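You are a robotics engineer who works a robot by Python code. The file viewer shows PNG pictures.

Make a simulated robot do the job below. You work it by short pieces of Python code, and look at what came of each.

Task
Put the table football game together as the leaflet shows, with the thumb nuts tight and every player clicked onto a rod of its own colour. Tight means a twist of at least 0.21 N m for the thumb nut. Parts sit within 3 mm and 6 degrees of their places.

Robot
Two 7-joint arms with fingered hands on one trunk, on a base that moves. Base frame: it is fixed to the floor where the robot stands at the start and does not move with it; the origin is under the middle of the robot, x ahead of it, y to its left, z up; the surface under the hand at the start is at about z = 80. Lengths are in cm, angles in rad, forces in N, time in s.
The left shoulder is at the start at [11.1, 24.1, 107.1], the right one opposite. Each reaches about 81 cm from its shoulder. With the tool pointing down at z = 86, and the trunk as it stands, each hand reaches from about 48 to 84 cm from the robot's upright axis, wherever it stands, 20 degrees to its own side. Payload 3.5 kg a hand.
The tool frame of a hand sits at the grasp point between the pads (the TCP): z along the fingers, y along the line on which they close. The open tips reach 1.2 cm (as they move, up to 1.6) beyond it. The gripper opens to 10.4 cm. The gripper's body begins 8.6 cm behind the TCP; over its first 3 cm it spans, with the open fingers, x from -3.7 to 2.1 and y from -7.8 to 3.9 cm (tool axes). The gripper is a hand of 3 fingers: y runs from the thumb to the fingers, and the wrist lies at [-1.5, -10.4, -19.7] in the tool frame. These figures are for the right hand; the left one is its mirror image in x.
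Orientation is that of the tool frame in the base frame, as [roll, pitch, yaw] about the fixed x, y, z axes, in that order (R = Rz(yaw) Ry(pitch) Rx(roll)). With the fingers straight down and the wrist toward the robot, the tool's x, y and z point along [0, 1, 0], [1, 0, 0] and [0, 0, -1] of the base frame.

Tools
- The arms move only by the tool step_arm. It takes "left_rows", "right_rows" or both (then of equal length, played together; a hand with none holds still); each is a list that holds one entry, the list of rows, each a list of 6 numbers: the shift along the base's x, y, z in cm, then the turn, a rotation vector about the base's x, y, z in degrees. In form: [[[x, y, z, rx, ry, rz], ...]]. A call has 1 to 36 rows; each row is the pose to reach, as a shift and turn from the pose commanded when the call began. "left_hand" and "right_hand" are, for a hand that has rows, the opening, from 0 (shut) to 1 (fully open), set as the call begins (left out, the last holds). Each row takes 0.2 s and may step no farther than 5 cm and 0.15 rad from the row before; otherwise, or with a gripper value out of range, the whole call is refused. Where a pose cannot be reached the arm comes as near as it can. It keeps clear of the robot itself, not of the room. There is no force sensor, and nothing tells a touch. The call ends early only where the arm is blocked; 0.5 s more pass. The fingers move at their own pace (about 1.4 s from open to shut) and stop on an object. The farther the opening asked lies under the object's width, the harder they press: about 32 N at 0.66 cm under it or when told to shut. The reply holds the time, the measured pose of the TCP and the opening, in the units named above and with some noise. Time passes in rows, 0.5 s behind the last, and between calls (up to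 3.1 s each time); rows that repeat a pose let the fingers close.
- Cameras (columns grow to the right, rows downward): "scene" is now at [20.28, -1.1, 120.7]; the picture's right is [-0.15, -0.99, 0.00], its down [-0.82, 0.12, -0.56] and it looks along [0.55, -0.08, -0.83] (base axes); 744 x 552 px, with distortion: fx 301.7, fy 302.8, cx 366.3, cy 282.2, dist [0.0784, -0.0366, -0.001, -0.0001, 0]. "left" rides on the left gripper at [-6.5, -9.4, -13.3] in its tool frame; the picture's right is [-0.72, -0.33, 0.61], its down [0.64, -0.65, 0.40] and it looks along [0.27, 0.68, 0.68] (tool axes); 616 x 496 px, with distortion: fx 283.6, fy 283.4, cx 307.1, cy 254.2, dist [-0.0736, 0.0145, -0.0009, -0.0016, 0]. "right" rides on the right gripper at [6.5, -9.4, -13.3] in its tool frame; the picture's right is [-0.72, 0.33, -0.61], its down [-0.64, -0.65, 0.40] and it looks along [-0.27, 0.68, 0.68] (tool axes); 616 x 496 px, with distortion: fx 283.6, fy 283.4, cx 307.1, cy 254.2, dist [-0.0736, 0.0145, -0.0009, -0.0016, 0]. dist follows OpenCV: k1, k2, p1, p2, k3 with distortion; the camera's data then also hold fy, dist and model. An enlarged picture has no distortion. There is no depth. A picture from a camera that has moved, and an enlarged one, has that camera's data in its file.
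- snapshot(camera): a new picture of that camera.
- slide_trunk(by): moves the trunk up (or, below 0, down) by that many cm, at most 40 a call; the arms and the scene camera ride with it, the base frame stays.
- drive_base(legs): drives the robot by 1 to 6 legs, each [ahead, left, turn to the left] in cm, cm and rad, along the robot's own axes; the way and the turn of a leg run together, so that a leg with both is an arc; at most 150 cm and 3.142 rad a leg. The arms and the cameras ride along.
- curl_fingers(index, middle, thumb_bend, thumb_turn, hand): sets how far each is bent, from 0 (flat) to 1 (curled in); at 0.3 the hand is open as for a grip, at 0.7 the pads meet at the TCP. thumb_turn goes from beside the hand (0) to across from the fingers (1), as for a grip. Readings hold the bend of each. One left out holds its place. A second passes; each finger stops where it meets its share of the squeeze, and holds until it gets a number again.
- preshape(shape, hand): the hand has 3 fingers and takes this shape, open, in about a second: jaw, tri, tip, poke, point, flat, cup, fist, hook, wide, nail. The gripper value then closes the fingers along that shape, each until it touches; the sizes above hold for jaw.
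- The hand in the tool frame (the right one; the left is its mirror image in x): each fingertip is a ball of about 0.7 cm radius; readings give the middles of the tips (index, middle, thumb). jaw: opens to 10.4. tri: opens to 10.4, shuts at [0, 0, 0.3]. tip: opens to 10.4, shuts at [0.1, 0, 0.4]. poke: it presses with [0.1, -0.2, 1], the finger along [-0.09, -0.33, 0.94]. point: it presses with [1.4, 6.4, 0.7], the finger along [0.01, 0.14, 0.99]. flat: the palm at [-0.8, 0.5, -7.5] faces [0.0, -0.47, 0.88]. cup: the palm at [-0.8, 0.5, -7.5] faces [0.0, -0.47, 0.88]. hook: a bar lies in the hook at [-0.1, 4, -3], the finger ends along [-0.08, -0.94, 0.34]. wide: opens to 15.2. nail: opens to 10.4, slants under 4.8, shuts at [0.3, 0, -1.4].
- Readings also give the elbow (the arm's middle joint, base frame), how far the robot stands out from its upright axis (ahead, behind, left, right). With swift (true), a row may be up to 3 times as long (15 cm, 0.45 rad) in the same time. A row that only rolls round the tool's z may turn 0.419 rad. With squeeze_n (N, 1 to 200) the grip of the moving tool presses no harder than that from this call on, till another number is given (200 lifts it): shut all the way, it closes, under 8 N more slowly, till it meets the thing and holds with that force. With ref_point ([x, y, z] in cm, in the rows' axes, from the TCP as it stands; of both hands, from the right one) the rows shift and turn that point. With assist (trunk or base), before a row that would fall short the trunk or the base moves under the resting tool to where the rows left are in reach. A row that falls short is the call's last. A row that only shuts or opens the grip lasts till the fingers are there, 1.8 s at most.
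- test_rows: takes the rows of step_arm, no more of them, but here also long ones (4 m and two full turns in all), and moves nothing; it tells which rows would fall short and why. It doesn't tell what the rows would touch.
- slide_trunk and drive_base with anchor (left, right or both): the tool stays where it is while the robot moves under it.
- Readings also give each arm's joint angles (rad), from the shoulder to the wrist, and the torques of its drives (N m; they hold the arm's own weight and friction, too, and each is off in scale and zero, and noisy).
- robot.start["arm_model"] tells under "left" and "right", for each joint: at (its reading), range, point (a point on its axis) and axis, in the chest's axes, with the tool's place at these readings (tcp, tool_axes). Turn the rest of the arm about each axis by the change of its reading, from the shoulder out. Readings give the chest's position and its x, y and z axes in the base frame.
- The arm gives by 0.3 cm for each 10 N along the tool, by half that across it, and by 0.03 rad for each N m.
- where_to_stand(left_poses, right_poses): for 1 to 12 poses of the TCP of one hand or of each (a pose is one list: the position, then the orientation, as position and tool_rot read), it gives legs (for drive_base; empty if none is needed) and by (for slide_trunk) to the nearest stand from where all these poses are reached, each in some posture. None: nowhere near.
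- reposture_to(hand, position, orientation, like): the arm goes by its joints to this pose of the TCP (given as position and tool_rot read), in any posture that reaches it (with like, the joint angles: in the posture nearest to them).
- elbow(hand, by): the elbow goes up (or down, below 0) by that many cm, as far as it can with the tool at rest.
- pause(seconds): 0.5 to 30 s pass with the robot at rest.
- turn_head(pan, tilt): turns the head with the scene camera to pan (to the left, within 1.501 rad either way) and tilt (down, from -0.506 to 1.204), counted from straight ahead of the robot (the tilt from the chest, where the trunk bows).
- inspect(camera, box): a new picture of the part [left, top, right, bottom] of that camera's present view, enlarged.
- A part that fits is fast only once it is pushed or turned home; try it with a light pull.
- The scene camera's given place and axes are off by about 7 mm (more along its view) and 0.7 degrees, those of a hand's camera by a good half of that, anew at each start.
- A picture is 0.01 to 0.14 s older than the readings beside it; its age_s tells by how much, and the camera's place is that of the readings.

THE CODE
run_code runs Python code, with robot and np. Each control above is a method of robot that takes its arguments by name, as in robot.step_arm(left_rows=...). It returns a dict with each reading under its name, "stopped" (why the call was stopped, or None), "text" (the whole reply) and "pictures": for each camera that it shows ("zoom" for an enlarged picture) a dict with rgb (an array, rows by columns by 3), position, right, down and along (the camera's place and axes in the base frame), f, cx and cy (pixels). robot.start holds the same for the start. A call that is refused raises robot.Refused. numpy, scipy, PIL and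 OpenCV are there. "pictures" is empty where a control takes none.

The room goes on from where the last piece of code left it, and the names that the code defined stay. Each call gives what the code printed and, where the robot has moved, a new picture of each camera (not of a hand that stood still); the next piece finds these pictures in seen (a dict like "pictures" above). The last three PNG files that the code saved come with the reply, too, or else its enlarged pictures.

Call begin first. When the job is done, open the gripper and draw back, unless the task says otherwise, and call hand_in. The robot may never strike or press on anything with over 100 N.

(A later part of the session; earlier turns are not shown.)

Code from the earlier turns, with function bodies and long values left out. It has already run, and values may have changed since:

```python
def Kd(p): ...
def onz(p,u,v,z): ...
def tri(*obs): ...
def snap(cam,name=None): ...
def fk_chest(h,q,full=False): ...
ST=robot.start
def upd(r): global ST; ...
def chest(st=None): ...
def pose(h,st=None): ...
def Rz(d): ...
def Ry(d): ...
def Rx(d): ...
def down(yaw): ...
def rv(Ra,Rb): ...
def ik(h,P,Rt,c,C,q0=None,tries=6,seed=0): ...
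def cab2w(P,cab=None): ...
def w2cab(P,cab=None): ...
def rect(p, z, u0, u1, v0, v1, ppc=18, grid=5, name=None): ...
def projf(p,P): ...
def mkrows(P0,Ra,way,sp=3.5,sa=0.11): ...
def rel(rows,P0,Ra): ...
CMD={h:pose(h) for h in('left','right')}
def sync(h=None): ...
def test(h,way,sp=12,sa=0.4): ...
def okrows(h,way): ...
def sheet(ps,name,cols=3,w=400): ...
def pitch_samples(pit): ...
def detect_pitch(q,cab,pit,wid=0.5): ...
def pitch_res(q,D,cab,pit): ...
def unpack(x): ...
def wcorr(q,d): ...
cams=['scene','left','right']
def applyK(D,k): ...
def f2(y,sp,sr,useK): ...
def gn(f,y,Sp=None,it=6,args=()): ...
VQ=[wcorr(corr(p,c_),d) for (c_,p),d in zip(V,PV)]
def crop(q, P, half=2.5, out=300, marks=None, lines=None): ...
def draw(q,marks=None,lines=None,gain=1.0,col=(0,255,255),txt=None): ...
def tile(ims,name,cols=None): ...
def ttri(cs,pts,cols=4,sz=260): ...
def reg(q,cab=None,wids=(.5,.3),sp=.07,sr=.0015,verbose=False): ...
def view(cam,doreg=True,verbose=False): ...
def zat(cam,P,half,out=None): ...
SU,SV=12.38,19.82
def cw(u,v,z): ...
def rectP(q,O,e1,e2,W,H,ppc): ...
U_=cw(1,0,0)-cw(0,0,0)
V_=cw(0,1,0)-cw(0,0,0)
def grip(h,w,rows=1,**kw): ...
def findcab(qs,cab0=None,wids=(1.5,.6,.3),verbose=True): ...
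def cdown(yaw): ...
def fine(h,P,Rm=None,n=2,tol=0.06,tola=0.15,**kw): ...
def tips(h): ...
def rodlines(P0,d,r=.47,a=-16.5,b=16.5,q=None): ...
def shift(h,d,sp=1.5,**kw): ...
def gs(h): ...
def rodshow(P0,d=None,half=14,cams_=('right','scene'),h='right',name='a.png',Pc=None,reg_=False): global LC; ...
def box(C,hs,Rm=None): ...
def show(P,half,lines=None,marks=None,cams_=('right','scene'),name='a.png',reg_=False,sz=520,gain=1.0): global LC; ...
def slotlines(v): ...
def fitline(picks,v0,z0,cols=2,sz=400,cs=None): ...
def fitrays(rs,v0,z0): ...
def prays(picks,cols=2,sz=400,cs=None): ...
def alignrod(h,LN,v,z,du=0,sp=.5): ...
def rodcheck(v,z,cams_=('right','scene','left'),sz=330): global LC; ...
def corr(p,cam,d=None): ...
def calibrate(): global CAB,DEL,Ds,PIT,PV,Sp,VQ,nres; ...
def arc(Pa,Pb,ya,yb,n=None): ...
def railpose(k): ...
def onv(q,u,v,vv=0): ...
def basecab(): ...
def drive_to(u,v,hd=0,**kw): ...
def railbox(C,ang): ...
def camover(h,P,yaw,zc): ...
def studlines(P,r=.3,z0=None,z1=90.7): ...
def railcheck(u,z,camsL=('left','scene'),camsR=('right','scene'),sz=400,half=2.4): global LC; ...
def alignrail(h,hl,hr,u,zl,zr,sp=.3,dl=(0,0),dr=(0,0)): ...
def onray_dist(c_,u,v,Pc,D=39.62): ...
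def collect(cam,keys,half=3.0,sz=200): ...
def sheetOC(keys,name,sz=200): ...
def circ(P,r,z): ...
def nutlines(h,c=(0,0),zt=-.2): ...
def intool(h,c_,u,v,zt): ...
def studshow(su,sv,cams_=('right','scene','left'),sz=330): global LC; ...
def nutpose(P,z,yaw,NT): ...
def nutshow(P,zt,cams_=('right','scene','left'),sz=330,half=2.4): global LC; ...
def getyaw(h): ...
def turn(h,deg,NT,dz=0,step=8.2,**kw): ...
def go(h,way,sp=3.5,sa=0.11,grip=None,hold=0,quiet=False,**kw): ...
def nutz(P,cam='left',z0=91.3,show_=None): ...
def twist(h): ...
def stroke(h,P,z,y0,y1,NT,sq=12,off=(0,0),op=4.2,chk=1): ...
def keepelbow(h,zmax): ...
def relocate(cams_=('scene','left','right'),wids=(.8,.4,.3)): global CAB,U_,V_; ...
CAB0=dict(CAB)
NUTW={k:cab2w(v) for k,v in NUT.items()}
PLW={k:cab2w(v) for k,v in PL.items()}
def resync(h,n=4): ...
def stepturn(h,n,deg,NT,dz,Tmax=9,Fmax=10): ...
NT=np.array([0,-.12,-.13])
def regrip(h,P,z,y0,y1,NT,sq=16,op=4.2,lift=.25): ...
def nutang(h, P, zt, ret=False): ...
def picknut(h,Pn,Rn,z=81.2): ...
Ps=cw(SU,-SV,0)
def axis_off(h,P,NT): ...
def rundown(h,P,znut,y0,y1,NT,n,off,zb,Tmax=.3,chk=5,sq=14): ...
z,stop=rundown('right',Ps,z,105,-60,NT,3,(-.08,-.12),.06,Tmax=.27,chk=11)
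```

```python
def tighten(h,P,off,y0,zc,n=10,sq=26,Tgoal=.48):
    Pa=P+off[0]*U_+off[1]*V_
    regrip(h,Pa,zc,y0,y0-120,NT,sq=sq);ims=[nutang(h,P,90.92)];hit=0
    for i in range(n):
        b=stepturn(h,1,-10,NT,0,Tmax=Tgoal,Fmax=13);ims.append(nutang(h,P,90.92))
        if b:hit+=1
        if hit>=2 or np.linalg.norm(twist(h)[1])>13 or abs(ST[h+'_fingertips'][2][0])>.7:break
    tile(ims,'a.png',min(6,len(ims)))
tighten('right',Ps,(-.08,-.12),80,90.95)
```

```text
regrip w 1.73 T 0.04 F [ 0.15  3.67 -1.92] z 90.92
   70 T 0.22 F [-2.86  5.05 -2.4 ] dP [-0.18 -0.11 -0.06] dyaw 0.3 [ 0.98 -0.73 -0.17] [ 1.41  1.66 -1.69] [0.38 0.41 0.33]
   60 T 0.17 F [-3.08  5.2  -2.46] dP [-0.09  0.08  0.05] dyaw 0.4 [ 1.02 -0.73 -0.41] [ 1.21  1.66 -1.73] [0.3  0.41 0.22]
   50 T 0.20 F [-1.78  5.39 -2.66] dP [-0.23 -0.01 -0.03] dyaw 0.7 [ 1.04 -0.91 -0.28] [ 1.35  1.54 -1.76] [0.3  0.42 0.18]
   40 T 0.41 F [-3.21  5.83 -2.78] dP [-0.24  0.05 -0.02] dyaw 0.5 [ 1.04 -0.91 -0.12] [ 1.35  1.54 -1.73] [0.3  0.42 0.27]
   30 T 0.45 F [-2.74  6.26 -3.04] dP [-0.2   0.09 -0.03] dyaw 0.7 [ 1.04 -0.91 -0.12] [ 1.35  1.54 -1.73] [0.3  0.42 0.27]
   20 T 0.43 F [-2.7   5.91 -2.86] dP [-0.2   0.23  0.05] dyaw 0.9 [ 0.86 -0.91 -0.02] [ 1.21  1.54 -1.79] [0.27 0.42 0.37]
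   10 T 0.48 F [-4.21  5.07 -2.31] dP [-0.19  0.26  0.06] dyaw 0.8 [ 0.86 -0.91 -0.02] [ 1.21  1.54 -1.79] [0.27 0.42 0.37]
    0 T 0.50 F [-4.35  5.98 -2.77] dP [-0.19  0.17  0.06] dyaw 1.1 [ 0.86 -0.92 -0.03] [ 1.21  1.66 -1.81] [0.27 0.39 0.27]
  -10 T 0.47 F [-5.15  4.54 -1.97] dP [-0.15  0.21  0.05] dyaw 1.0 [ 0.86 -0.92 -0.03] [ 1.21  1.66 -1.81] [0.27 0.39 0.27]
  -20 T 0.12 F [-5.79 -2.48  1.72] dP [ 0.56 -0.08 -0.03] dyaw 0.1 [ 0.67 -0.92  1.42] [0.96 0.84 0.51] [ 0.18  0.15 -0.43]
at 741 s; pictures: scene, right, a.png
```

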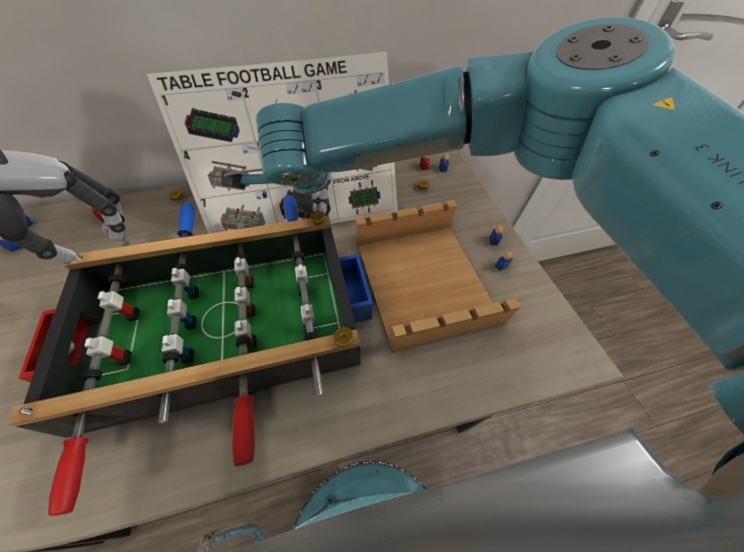

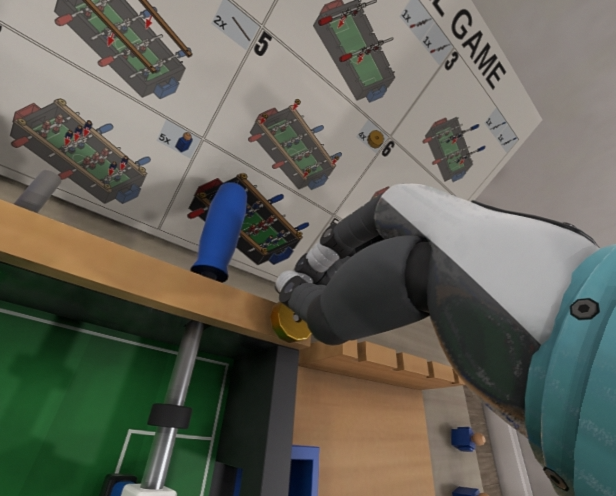

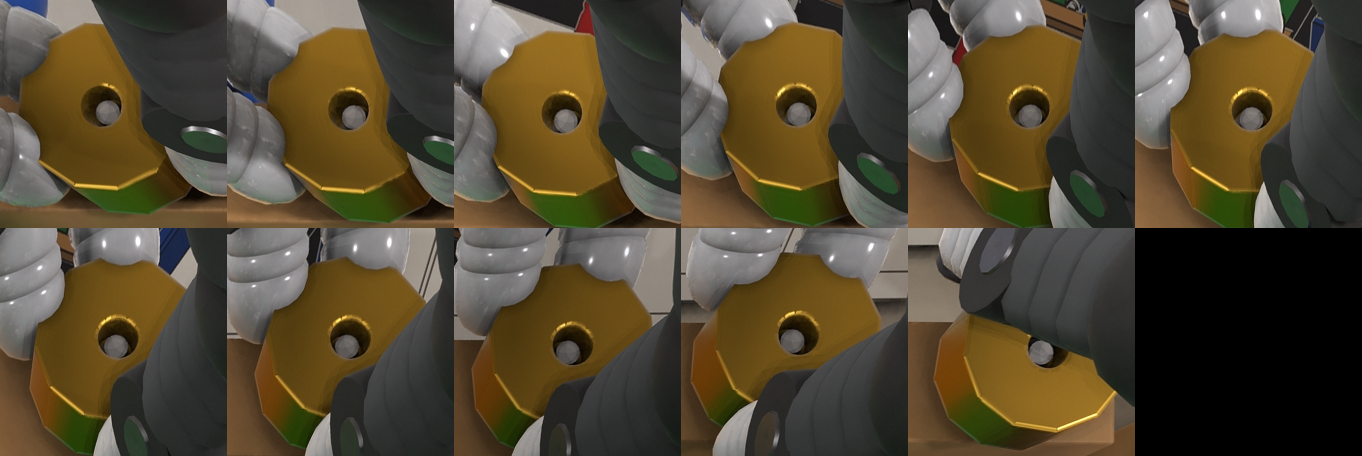

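```python
shift('right',[0,0,.5],grip=4.4/10.4,quiet=True);shift('right',[0,0,2],sp=1,quiet=True);shift('right',[0,0,6],sp=3,quiet=True);gs('right')
go('right',(cw(2,-27,101),cdown(70)));relocate()
Pn=NUTW['N2'].copy();print(w2cab(Pn),{k:w2cab(PLW[k]) for k in('R5','B3')})
for yw in(-40,-20,0,30,45):
    print(yw,test('right',[(cw(10,-48,99),cdown(yw)),(np.r_[Pn[:2],92],cdown(yw)),(np.r_[Pn[:2],81.2],cdown(yw))])[:260])
```

```text
right w 4.52 tips [[0.79, 2.84, 0.41], [-0.84, 2.94, 0.41], [0.08, -3.0, 0.31]] tq [14.6, 0.01, 5.27, -1.2, -0.56, -0.04, 0.03]
right at [  1.98 -27.02 100.92] err [-0.02 -0.03 -0.08] [ 0.41 -0.19  0.  ] w 4.52
cab 46.80 -7.02 9.38 n=533 rms 0.057
[ 27.78 -47.91  81.27] {'R5': array([ 35.1 , -51.04,  81.5 ]), 'B3': array([ 33.14, -55.5 ,  81.5 ])}
-40 right hand would fall short: row 8 (row 8: the arm is stretched; short by 7.0 cm and 0.0 rad; the last pose is in reach with the trunk moved by -15.0 cm; with assist the robot looks for a place from which the rows are in reach)
right fingertips at the last pos
-20 right hand would fall short: row 7 (row 7: the arm is stretched; short by 1.2 cm and 0.0 rad; the last pose is in reach with the trunk moved by -10.0 cm; with assist the robot looks for a place from which the rows are in reach)
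right fingertips at the last pos
0 right hand would fall short: row 7 (row 7: the arm is stretched; short by 3.3 cm and 0.0 rad; the last pose is in reach with the trunk moved by -10.0 cm; with assist the robot looks for a place from which the rows are in reach)
right fingertips at the last pos
30 right hand would fall short: row 4, 5 (row 4: the arm is stretched; short by 2.1 cm and 0.0 rad; the last pose is in reach with the trunk moved by -20.0 cm; with assist the robot looks for a place from which the rows are in reach)
right fingertips at the last 
45 right hand would fall short: row 4, 5 (row 4: the arm is stretched; short by 4.7 cm and 0.0 rad; the last pose is in reach with the trunk moved by -25.0 cm; with assist the robot looks for a place from which the rows are in reach)
right fingertips at the last
at 747 s; pictures: scene, right
```

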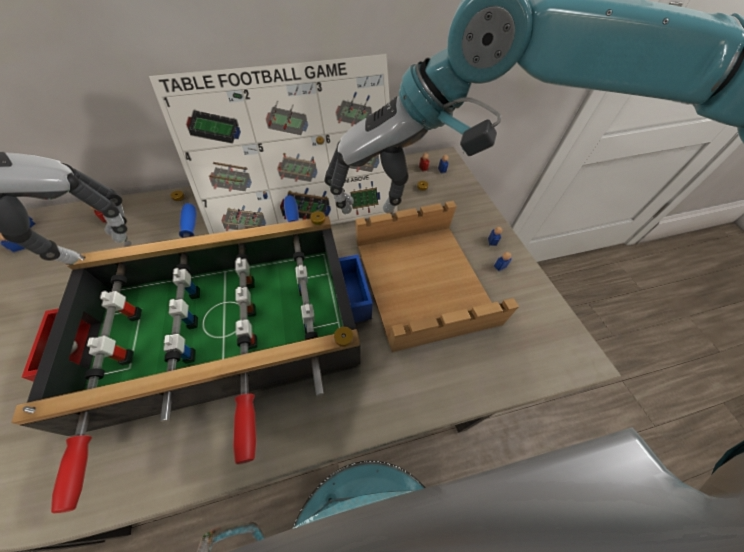

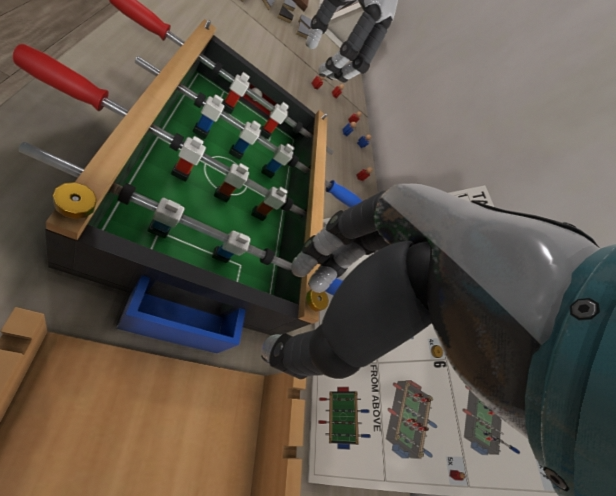

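```python
def tw(u,v,z): return cab2w([u,v,z],CAB0)
def w2t(P): return w2cab(P,CAB0)
def tdown(yaw): return down(np.degrees(CAB0['th'])+yaw)
def basecab():
    x,y_,h=ST['robot x, y, heading'];return w2t([x,y_,0])[:2],round(float(np.degrees(h-CAB0['th'])),1)
def drive_to(u,v,hd=0,**kw):
    x,y_,h=ST['robot x, y, heading'];T=tw(u,v,0)[:2]-[x,y_]
    a=T[0]*np.cos(h)+T[1]*np.sin(h);l=-T[0]*np.sin(h)+T[1]*np.cos(h);dh=CAB0['th']+np.radians(hd)-h
    legs=([[float(a),float(l),0]] if np.hypot(a,l)>.7 else [])+([[0,0,float(dh)]] if abs(dh)>.02 else [])
    r=upd(robot.drive_base(legs=legs,**kw));sync();print('base',r['stopped'],basecab(),'chest',w2t(chest()[0]))
drive_to(-47,-25,20)
upd(robot.turn_head(pan=-0.5,tilt=0.9))
Rn=tdown(35)
way=[(tw(10,-48,99),Rn),(np.r_[Pn[:2],94],Rn),(np.r_[Pn[:2],87],Rn)]
if okrows('right',way+[(np.r_[Pn[:2],81.2],Rn)]):
    go('right',way,sp=3);resync('right')
    show(np.r_[Pn[:2],81],3,[circ(Pn,1.38,81.42),circ(Pn,.32,81.42)],tips('right'))
```

```text
base None (array([-47.02, -24.89]), 20.4) chest [-42.   -22.72 117.69]
right at [ 27.93 -48.01  87.  ] err [ 0.16 -0.08  0.  ] [ 0.19  0.06 -0.07] w 4.51
resync [ 0.05 -0.12 -0.07] [0.03 0.07 0.07] [ 0.13 -0.   -0.07]
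at 757 s; pictures: scene, right, left, a.png
```

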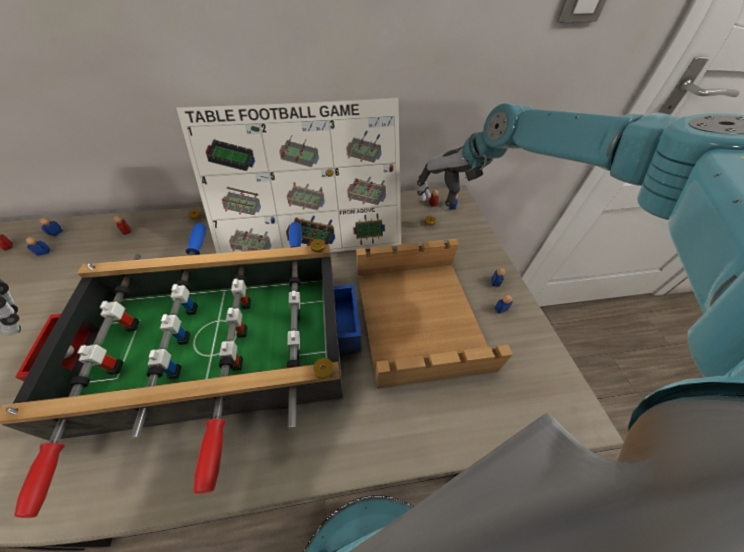

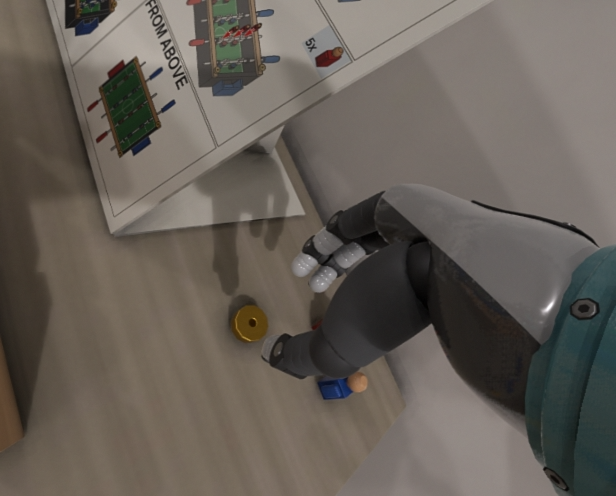

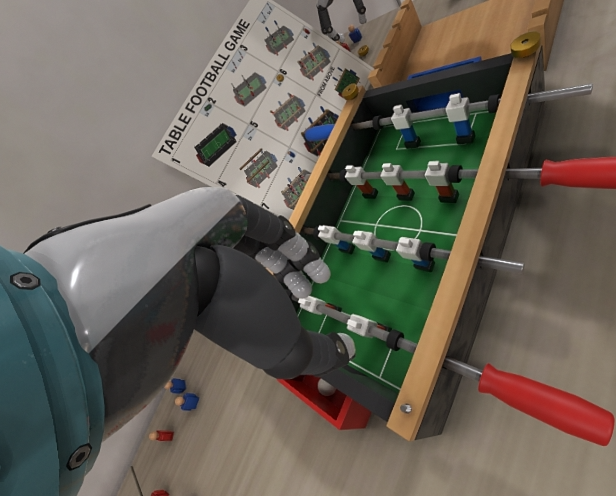

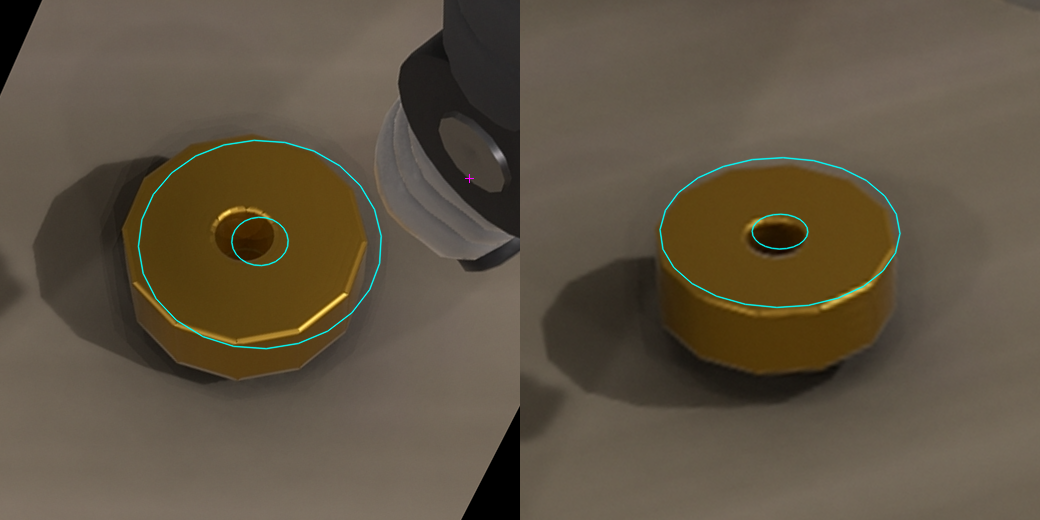

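```python
Pn2=onz(LC[0],244,235,81.42);print(Pn2-Pn)
picknut('right',Pn2+Rn[:,1]*.1,Rn)
shift('right',[0,0,13],sp=3)
go('right',(tw(0,-42,101),tdown(70)))
drive_to(-47,-25,0);drive_to(-47,22,0)
upd(robot.turn_head(pan=0,tilt=1.0))
print(w2t(pose('left')[0]),w2t(pose('right')[0]));gs('right')
```

```text
[0.04 0.19 0.15]
right w 2.13 tips [[0.9, 1.64, 0.44], [-0.89, 1.6, 0.37], [0.04, -1.91, 0.18]] tq [12.69, 2.86, 4.8, -0.2, 0.24, 0.45, 0.11]
right w 2.08 tips [[0.9, 1.64, 0.44], [-0.89, 1.6, 0.37], [0.04, -1.91, 0.18]] tq [13.05, 1.77, 4.77, -0.06, 0.15, 0.42, 0.14]
right at [ 27.81 -47.67  97.32] err [-0.13 -0.02  0.12] [ 0.11 -0.02 -0.07] w 2.16
right at [  1.01 -41.76 101.17] err [-0.04  0.14  0.17] [-0.32 -0.3   0.28] w 2.18
base None (array([-46.72, -24.89]), -0.7) chest [-41.58 -24.77 117.67]
base None (array([-47.17,  21.95]), -0.8) chest [-41.86  22.21 117.76]
[  2.08  46.31 101.76] [ -9.58 -10.54 101.08]
right w 2.18 tips [[0.82, 1.67, 0.4], [-0.9, 1.46, 0.29], [-0.02, -1.96, 0.19]] tq [5.11, -1.4, 5.4, -0.2, 0.23, 0.5, 0.08]
at 771 s; pictures: scene, right, left
```

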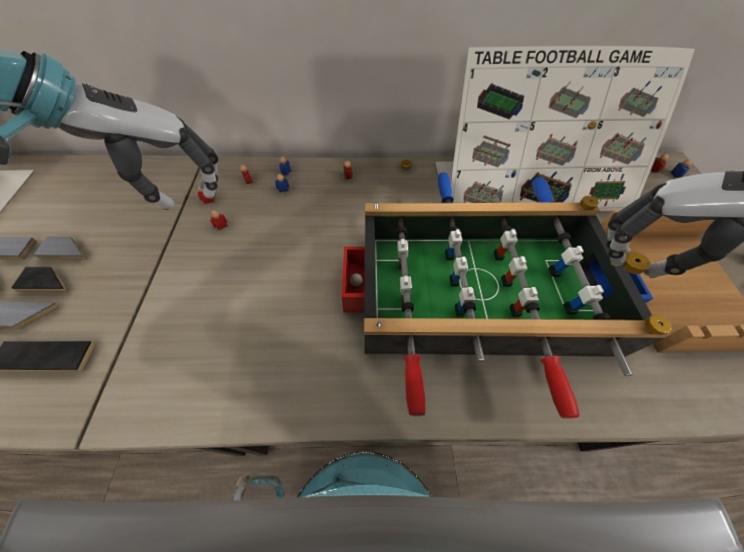

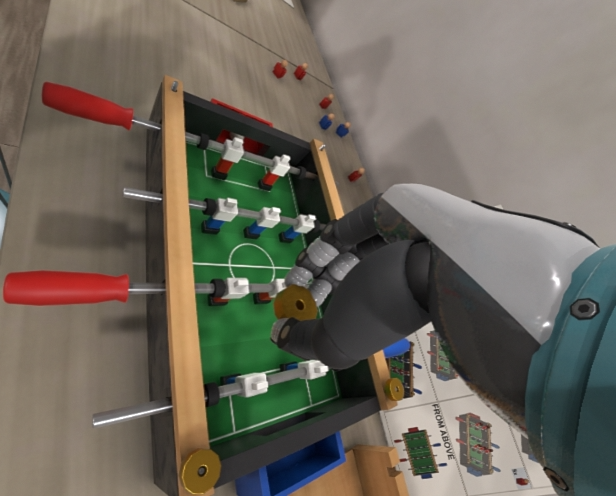

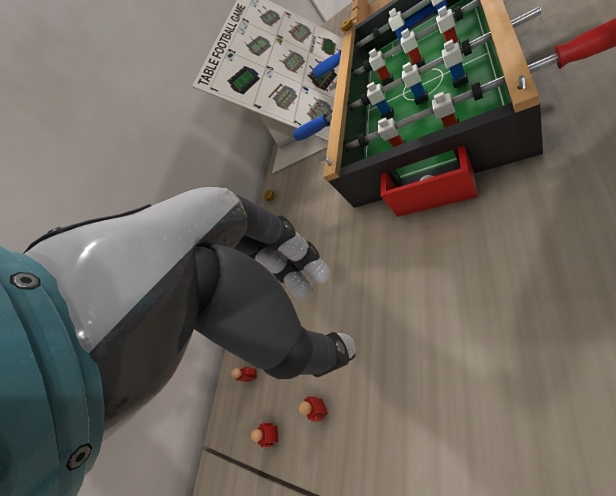

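```python
relocate();Ps=cw(-SU,SV,0)
go('left',(cw(-8,46,101),cdown(-65)),quiet=True)
go('right',[(np.r_[Ps[:2],100],cdown(90)),(np.r_[Ps[:2],96.3],cdown(95))]);resync('right')
print(ST['right_joint angles'],ST['right_elbow'])
ims=studshow(-1,1);LS=LC
go('right',nutpose(Ps,92.4,95,NT),sp=1.2,hold=1)
tile(ims+nutshow(Ps,92.55),'a.png',3)
```

```text
cab 46.87 -7.02 9.43 n=380 rms 0.071
right at [-12.64  19.9   96.37] err [-0.26  0.03  0.07] [-0.17  0.07 -0.13] w 1.96
resync [-0.13  0.04  0.07] [0.06 0.04 0.01] [-0.2   0.07 -0.13]
[1.709, 0.639, -1.604, 2.168, 1.635, -0.906, -0.161] [35.92, -26.71, 117.03]
reg right 53 0.007 [0.03 0.07 0.05] [ 0.06 -0.04  0.01]
reg scene 69 0.033 [ 0.04 -0.01 -0.01] [-0.02 -0.01  0.03]
reg left 35 0.066 [-0.   -0.11 -0.07] [-0.03  0.1   0.1 ]
right at [-12.37  20.05  92.49] err [0.01 0.12 0.09] [0.17 0.16 0.39] w 2.0
at 779 s; pictures: scene, right, left, a.png
```

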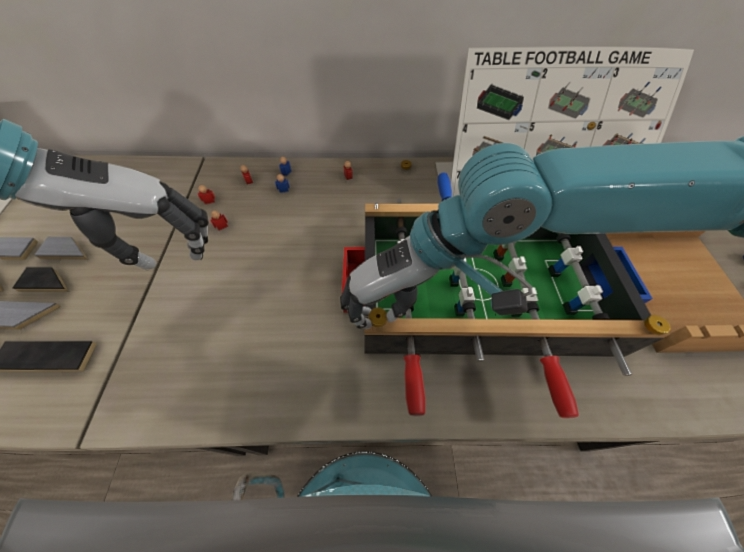

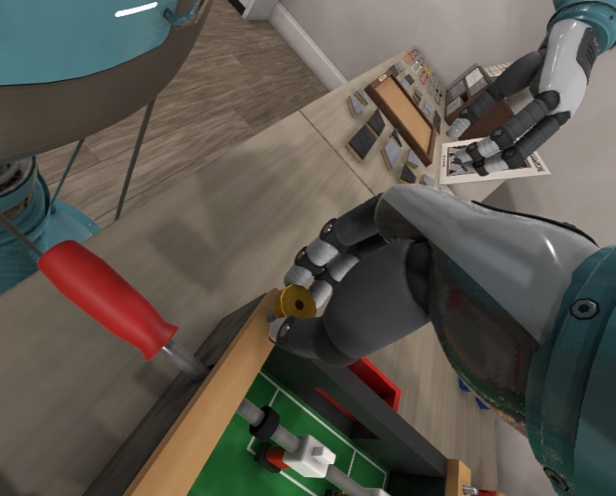

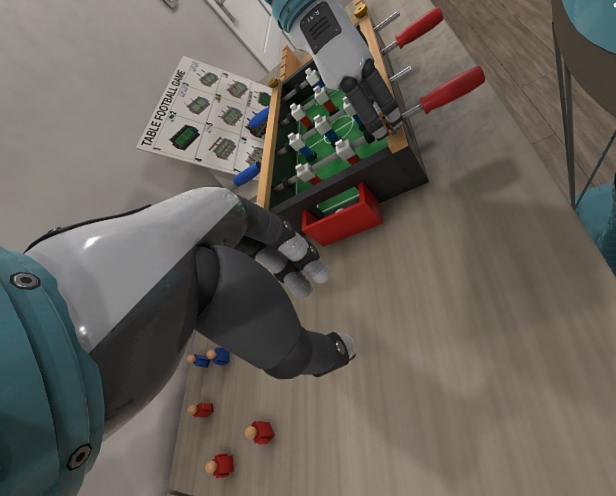

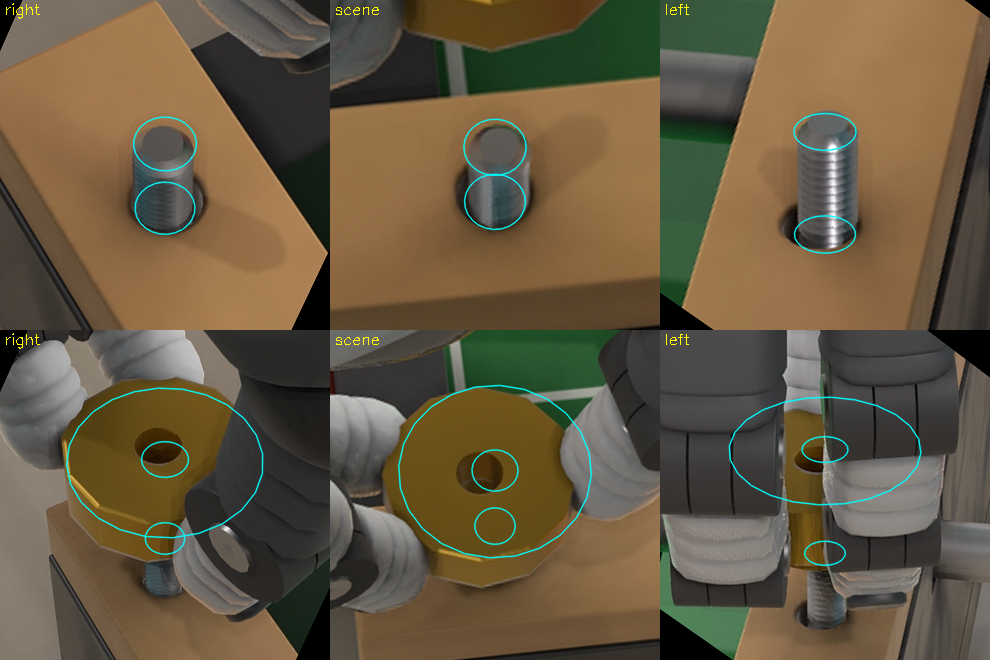

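```python
st,e=ttri(LS,[(163,144),(499,148),(828,126)],3,330);print('stud',st,e)
nh,e=ttri(LC,[(158,115),(479.5,142)],3,330);print('nut',nh,e,intool('right',LC[0],158,115,-.13))
d=st-nh;Ps=cab2w(st)
shift('right',d[0]*U_+d[1]*V_+[0,0,92.3-nh[2]],sp=.2,hold=1,quiet=True)
ims=nutshow(Ps,92.3,cams_=('right','scene'))
shift('right',[0,0,-.55],sp=.1,hold=1);print(twist('right'),axis_off('right',Ps,NT))
ims+=nutshow(Ps,91.75,cams_=('right','scene'))
tile(ims,'a.png',4)
```

```text
stud [-12.41  19.79  90.75] [0.01, 0.01, 0.0]
nut [-12.39  20.04  92.6 ] [0.03, 0.03] [ 0.   -0.02 -0.13]
right at [-12.37  19.84  91.62] err [0.02 0.16 0.07] [0.17 0.16 0.39] w 2.02
(np.float64(0.1301164162862413), array([-0.32,  2.32, -1.18])) (array([ 0.01, -0.22]), np.float64(91.6810386176043))
at 781 s; pictures: scene, right, a.png
```

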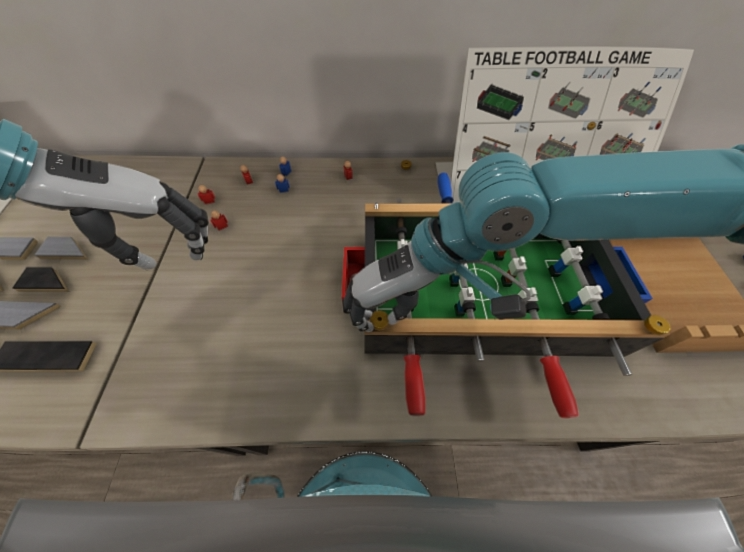

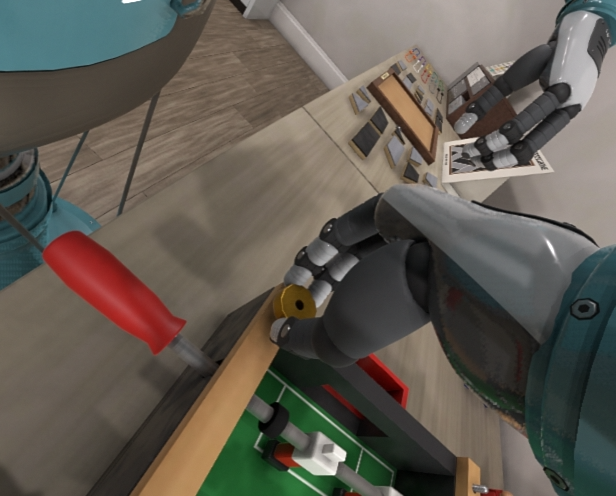

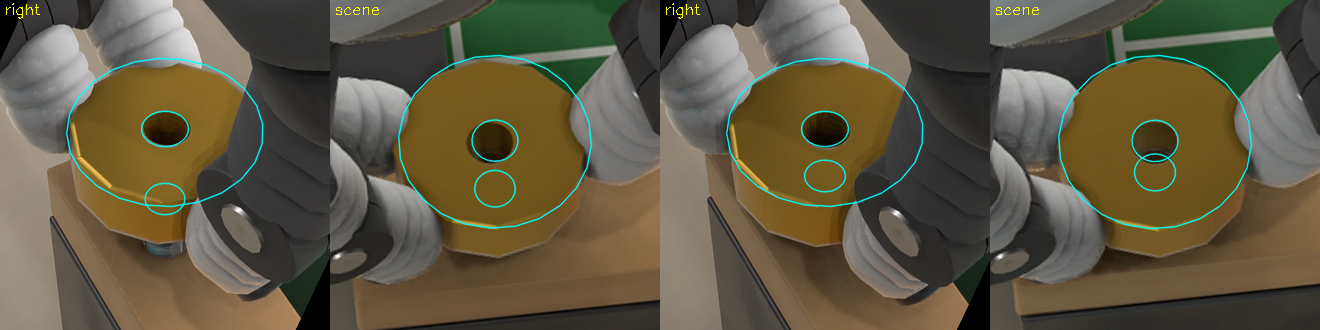

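```python
stop=stepturn('right',5,-19,np.array([0,-.04,-.13]),-.09,Tmax=.35)
ims=nutshow(Ps,91.37,cams_=('right','left'))
if not stop:
    z,stop=rundown('right',Ps,91.36,165,5,NT,1,(.03,-.12),.05)
    ims+=nutshow(Ps,z,cams_=('right','left'))
tile(ims,'a.png')
```

```text
76 T 0.09 F [-1.02  2.63 -1.29] dP [-0.01  0.12 -0.09] dyaw -0.1 [ 0.94 -0.87  0.12] [ 1.58  1.54 -1.92] [0.33 0.39 0.23]
   57 T 0.08 F [-0.6   2.38 -1.19] dP [-0.03  0.08  0.03] dyaw -0.1 [ 0.94 -0.87  0.12] [ 1.58  1.54 -1.92] [0.33 0.39 0.23]
   38 T 0.13 F [-2.01  2.14 -0.96] dP [-0.02  0.04 -0.  ] dyaw 0.4 [ 0.94 -0.87 -0.06] [ 1.58  1.54 -1.86] [0.33 0.39 0.3 ]
   19 T 0.11 F [-0.77  2.23 -1.1 ] dP [-0.03  0.04  0.08] dyaw 0.1 [ 0.94 -0.87 -0.06] [ 1.58  1.54 -1.86] [0.33 0.39 0.3 ]
    0 T 0.13 F [-2.43  3.01 -1.38] dP [0.05 0.02 0.01] dyaw -0.0 [ 0.94 -0.87  0.14] [ 1.58  1.33 -1.96] [0.33 0.27 0.31]
w 2.00 T0 0.08 T [0.06 0.15 0.12 0.05 0.14] F [5. 7. 7. 9. 6.] z 91.22 j6 -1.80..-0.67 znut 91.32
at 802 s; pictures: scene, right, a.png
```

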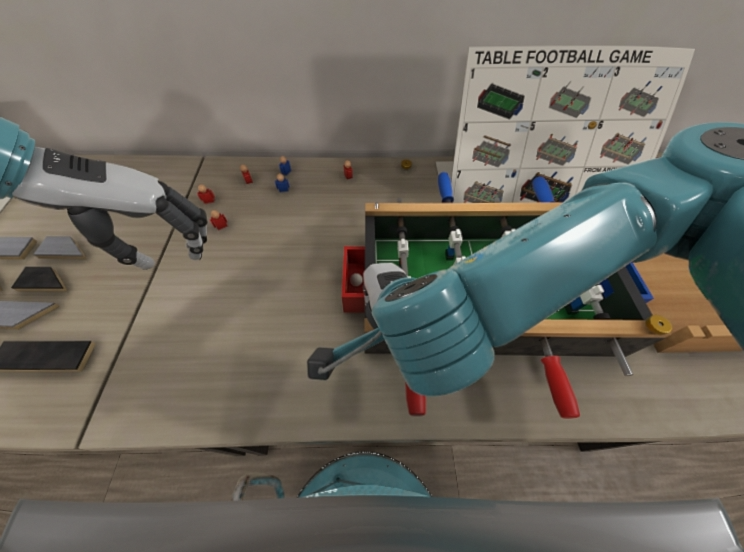

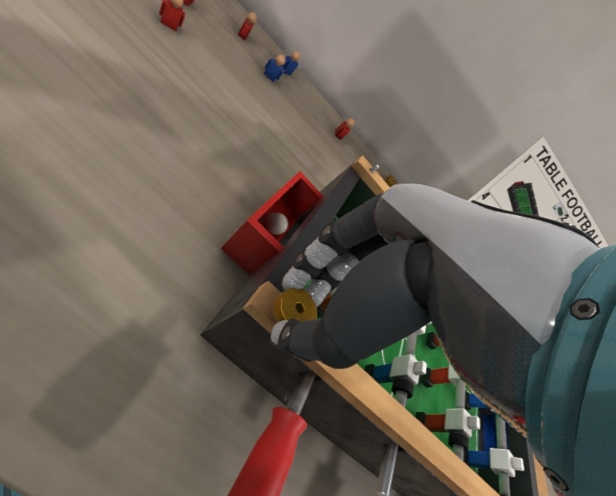

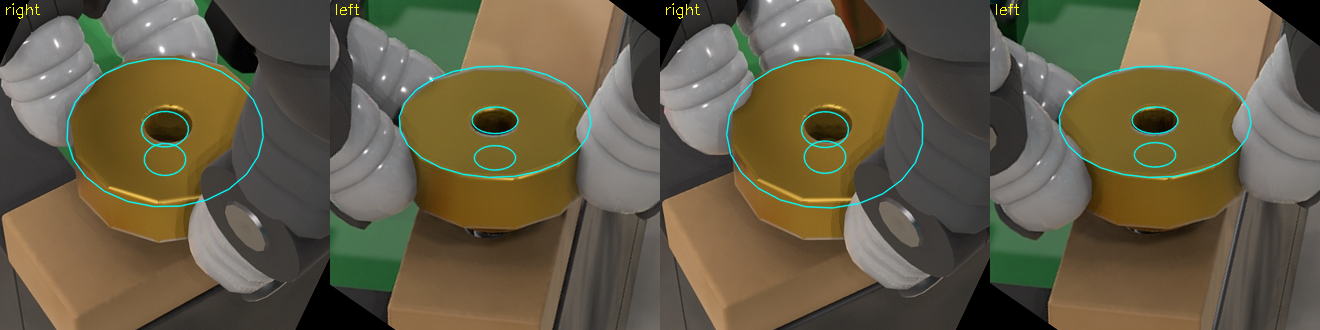

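```python
z,stop=rundown('right',Ps,z,165,5,NT,7,(.06,-.05),-.05)
print(stop,twist('right'))
tile(nutshow(Ps,z,cams_=('right','left')),'a.png')
CAB2=findcab([corr(snap(c_),c_) for c_ in cams],wids=(.5,.3))
```

```text
w 1.79 T0 -0.01 T [0.04 0.01 0.15 0.11 0.12] F [5. 6. 6. 6. 6.] z 91.31 j6 -1.76..-0.59 znut 91.27
w 2.06 T0 -0.02 T [0.03 0.15 0.12 0.15 0.12] F [7. 7. 8. 8. 7.] z 91.26 j6 -1.74..-0.55 znut 91.23
w 1.89 T0 0.04 T [ 0.12 -0.01  0.16  0.16  0.16] F [2. 6. 5. 6. 6.] z 91.26 j6 -1.74..-0.52 znut 91.18
w 1.87 T0 -0.01 T [0.08 0.12 0.13 0.15 0.14] F [5. 5. 5. 7. 6.] z 91.27 j6 -1.75..-0.53 znut 91.14
w 2.33 T0 0.00 T [0.05 0.11 0.18 0.12 0.13] F [5. 6. 6. 7. 7.] z 91.13 j6 -1.75..-0.54 znut 91.09
w 2.18 T0 -0.01 T [-0.01  0.13  0.17  0.16  0.12] F [6. 6. 8. 9. 8.] z 91.12 j6 -1.75..-0.52 znut 91.05
w 1.79 T0 0.12 T [0.15 0.01 0.17 0.16 0.12] F [5. 7. 5. 8. 6.] z 91.10 j6 -1.76..-0.54 znut 91.00
False (np.float64(0.12195913969714392), array([ 4.68,  3.2 , -2.01]))
cab 46.86 -7.04 9.30 n=99 rms 0.094
at 905 s; pictures: scene, a.png
```

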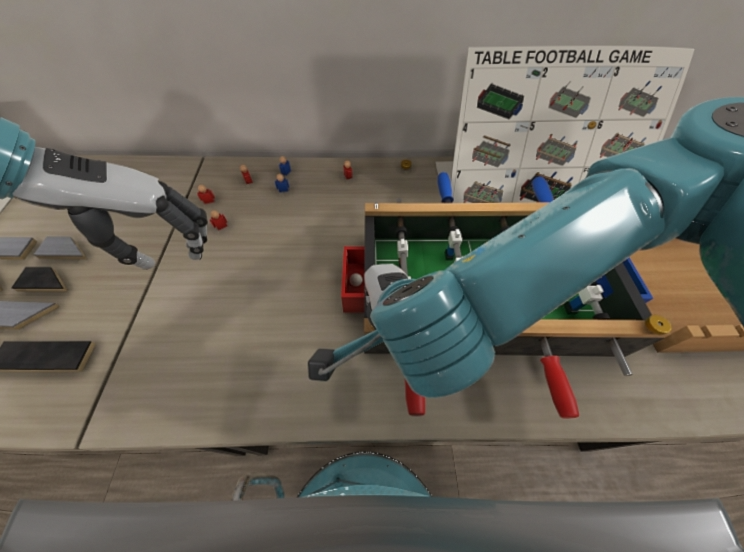

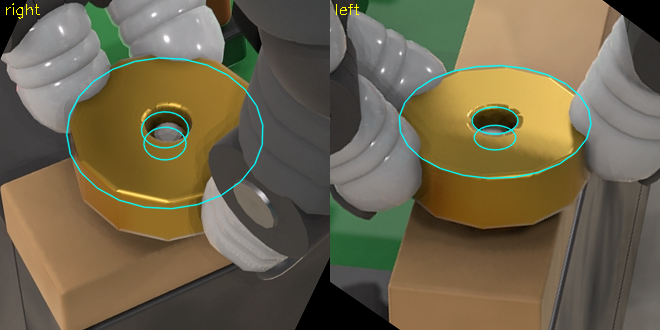

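```python
z,stop=rundown('right',Ps,z,165,5,NT,3,(.06,-.08),.03,Tmax=.27,chk=11)
print(stop,getyaw('right'),twist('right'))
def tighten(h,P,off,y0,zc,n=9,sq=26,Tgoal=.45):
    Pa=P+off[0]*U_+off[1]*V_
    regrip(h,Pa,zc,y0,y0-120,NT,sq=sq);ims=[nutang(h,P,90.92)];hit=0
    for i in range(n):
        b=stepturn(h,1,-10,NT,0,Tmax=Tgoal,Fmax=13);ims.append(nutang(h,P,90.92))
        if b or abs(ST[h+'_fingertips'][2][0])>.7:break
    tile(ims,'a.png',min(5,len(ims)))
if stop and twist('right')[0]>.25: tighten('right',Ps,(.06,-.08),130,90.97)
```

```text
w 2.08 T0 0.03 T [ 0.13  0.11 -0.01  0.11  0.08  0.16  0.12  0.12  0.02  0.07  0.15] F [2. 2. 2. 2. 2. 2. 2. 2. 2. 1. 0.] z 91.06 j6 -1.77..-0.41 znut 90.96
w 2.00 T0 0.05 T [0.13 0.19 0.16 0.24 0.3 ] F [3. 5. 5. 5. 3.] z 91.09 j6 -1.20..-0.41 znut 90.94
True 92.27272727272728 (np.float64(0.3048328143441688), array([-3.11,  0.82, -0.19]))
regrip w 1.89 T 0.19 F [ 0.19  3.57 -1.87] z 90.87
  120 T 0.14 F [-0.64  4.22 -2.14] dP [-0.03  0.06 -0.07] dyaw 0.2 [ 0.79 -0.93 -0.3 ] [ 1.42  1.36 -1.71] [0.36 0.3  0.28]
  110 T 0.35 F [-1.28  5.46 -2.73] dP [-0.04  0.05 -0.08] dyaw 0.3 [ 0.93 -0.93 -0.42] [ 1.37  1.36 -1.75] [0.31 0.3  0.23]
  100 T 0.20 F [ 1.96  3.57 -2.  ] dP [-0.02  0.05 -0.06] dyaw 0.8 [ 0.73 -0.93 -0.35] [ 1.49  1.36 -1.85] [0.35 0.3  0.1 ]
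   90 T 0.29 F [ 3.99  4.82 -2.8 ] dP [-0.02  0.1  -0.05] dyaw 0.8 [ 0.73 -0.93 -0.16] [ 1.49  1.36 -1.78] [0.35 0.3  0.14]
   80 T 0.33 F [ 1.68  3.93 -2.16] dP [-0.01  0.06 -0.07] dyaw 0.7 [ 0.73 -0.93 -0.16] [ 1.49  1.36 -1.78] [0.35 0.3  0.14]
   70 T 0.49 F [ 0.07  4.1  -2.13] dP [-0.01  0.03 -0.05] dyaw 0.6 [ 0.7  -0.93 -0.16] [ 1.44  1.36 -1.78] [0.44 0.3  0.14]
at 945 s; pictures: scene, right, a.png
```

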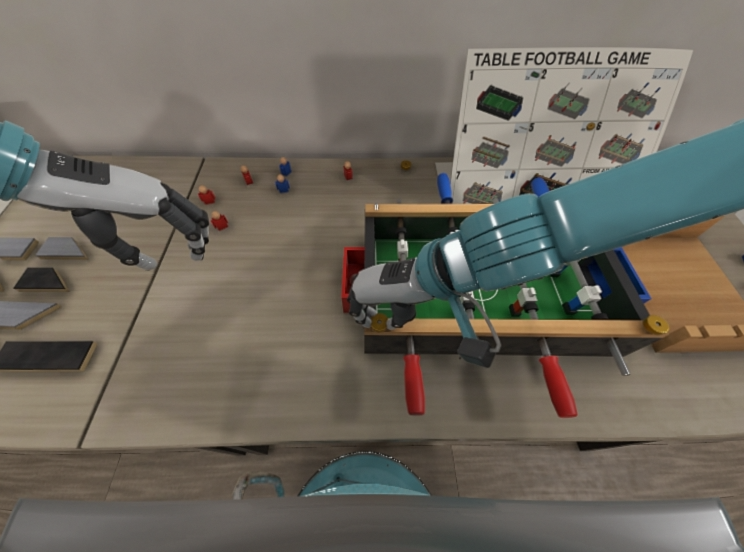

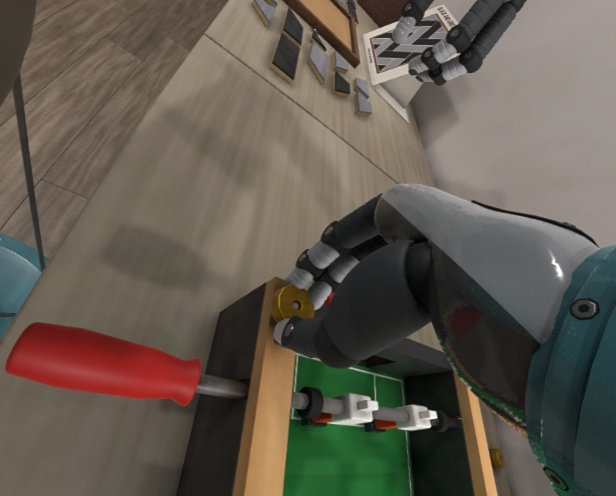

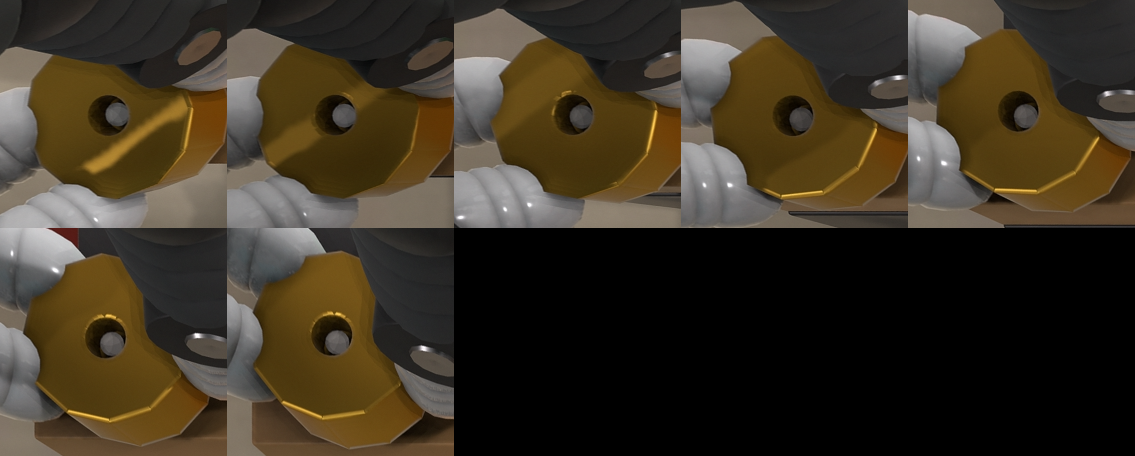

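```python
ims=[]
for i in range(2):
    stepturn('right',1,-8,NT,0);ims.append(nutang('right',Ps,90.92))
    if abs(ST['right_fingertips'][2][0])>.6:break
tile(ims,'a.png')
grip('right',4.4);shift('right',[0,0,2.5],sp=1,quiet=True);shift('right',[0,0,8],sp=3,quiet=True)
go('right',(cw(-4,-12,104),cdown(60)));relocate()
```

```text
62 T 0.49 F [ 2.22  3.22 -1.84] dP [-0.06 -0.1  -0.21] dyaw 1.1 [ 0.7  -0.74 -0.16] [ 1.44  1.46 -1.78] [0.44 0.34 0.14]
   54 T 0.50 F [ 2.65  4.29 -2.43] dP [-0.07 -0.11 -0.19] dyaw 0.8 [ 0.7  -0.74 -0.16] [ 1.44  1.46 -1.78] [0.44 0.34 0.14]
right at [ -4.14 -11.93 103.72] err [-0.15  0.04 -0.28] [ 0.27 -0.04  0.03] w 4.4
cab 46.85 -6.97 9.46 n=334 rms 0.058
at 954 s; pictures: scene, right, a.png
```

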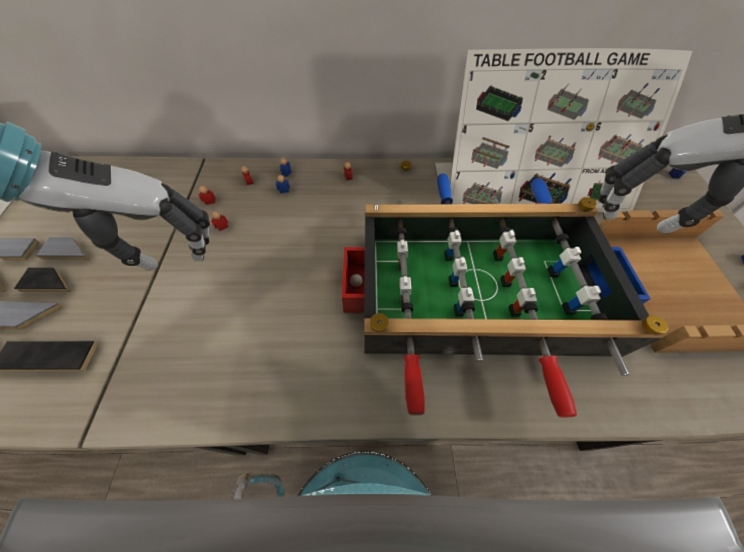

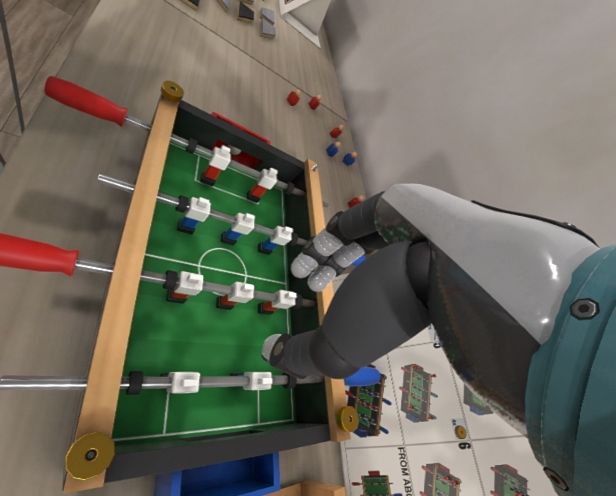

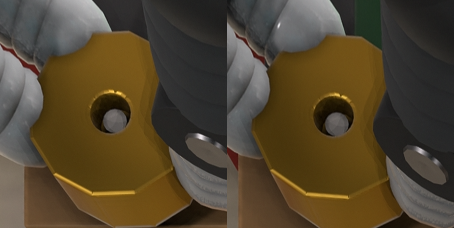

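```python
X,e=tri((VQ[5],526,200),(VQ[13],495,53),(VQ[15],566,136));print(w2t(X),e)
tile([draw(crop(VQ[i],X,8,300),[X]) for i in(5,13,15,26)],'a.png')
go('right',(tw(-8,-12,112),tdown(60)),quiet=True);go('left',(tw(-4,44,112),tdown(-45)),quiet=True)
drive_to(-47,-4,0);drive_to(-47,-4,-25)
r=upd(robot.slide_trunk(by=-9));sync();print(w2t(chest()[0]),w2t(pose('left')[0]),w2t(pose('right')[0]))
upd(robot.turn_head(pan=0.55,tilt=0.75))
Pn=NUTW['N1'].copy();Pn[2]=81.42
for yw in(-25,-40,-55):
    print(yw,test('left',[(tw(15,16,100),tdown(yw)),(np.r_[Pn[:2],92],tdown(yw)),(np.r_[Pn[:2],81.2],tdown(yw))])[:260])
```

```text
[ 45.61 -79.9  117.58] [1.33, 0.83, 1.47]
base None (array([-47.04,  -3.83]), -1.0) chest [-41.96  -3.87 118.15]
base None (array([-47.33,  -3.82]), -24.7) chest [-42.4   -6.06 118.13]
[-39.64  -7.34 109.25] [  1.18  -1.4  102.81] [-25.24 -51.04 103.09]
-25 every row is in reach
left fingertips at the last pose, as now bent (base frame): [[84.6, 8.9, 80.7], [85.0, 10.5, 80.7], [79.7, 11.1, 80.9]]
-40 left hand would fall short: row 5, 6 (row 5: the arm is stretched; short by 0.4 cm and 0.0 rad; the last pose is in reach with the trunk moved by -15.0 cm; with assist the robot looks for a place from which the rows are in reach)
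left fingertips at the last po
-55 left hand would fall short: row 5, 6 (row 5: the arm is stretched; short by 3.1 cm and 0.0 rad; the last pose is in reach with the trunk moved by -10.0 cm; with assist the robot looks for a place from which the rows are in reach)
left fingertips at the last po
at 963 s; pictures: scene, right, left, a.png
```

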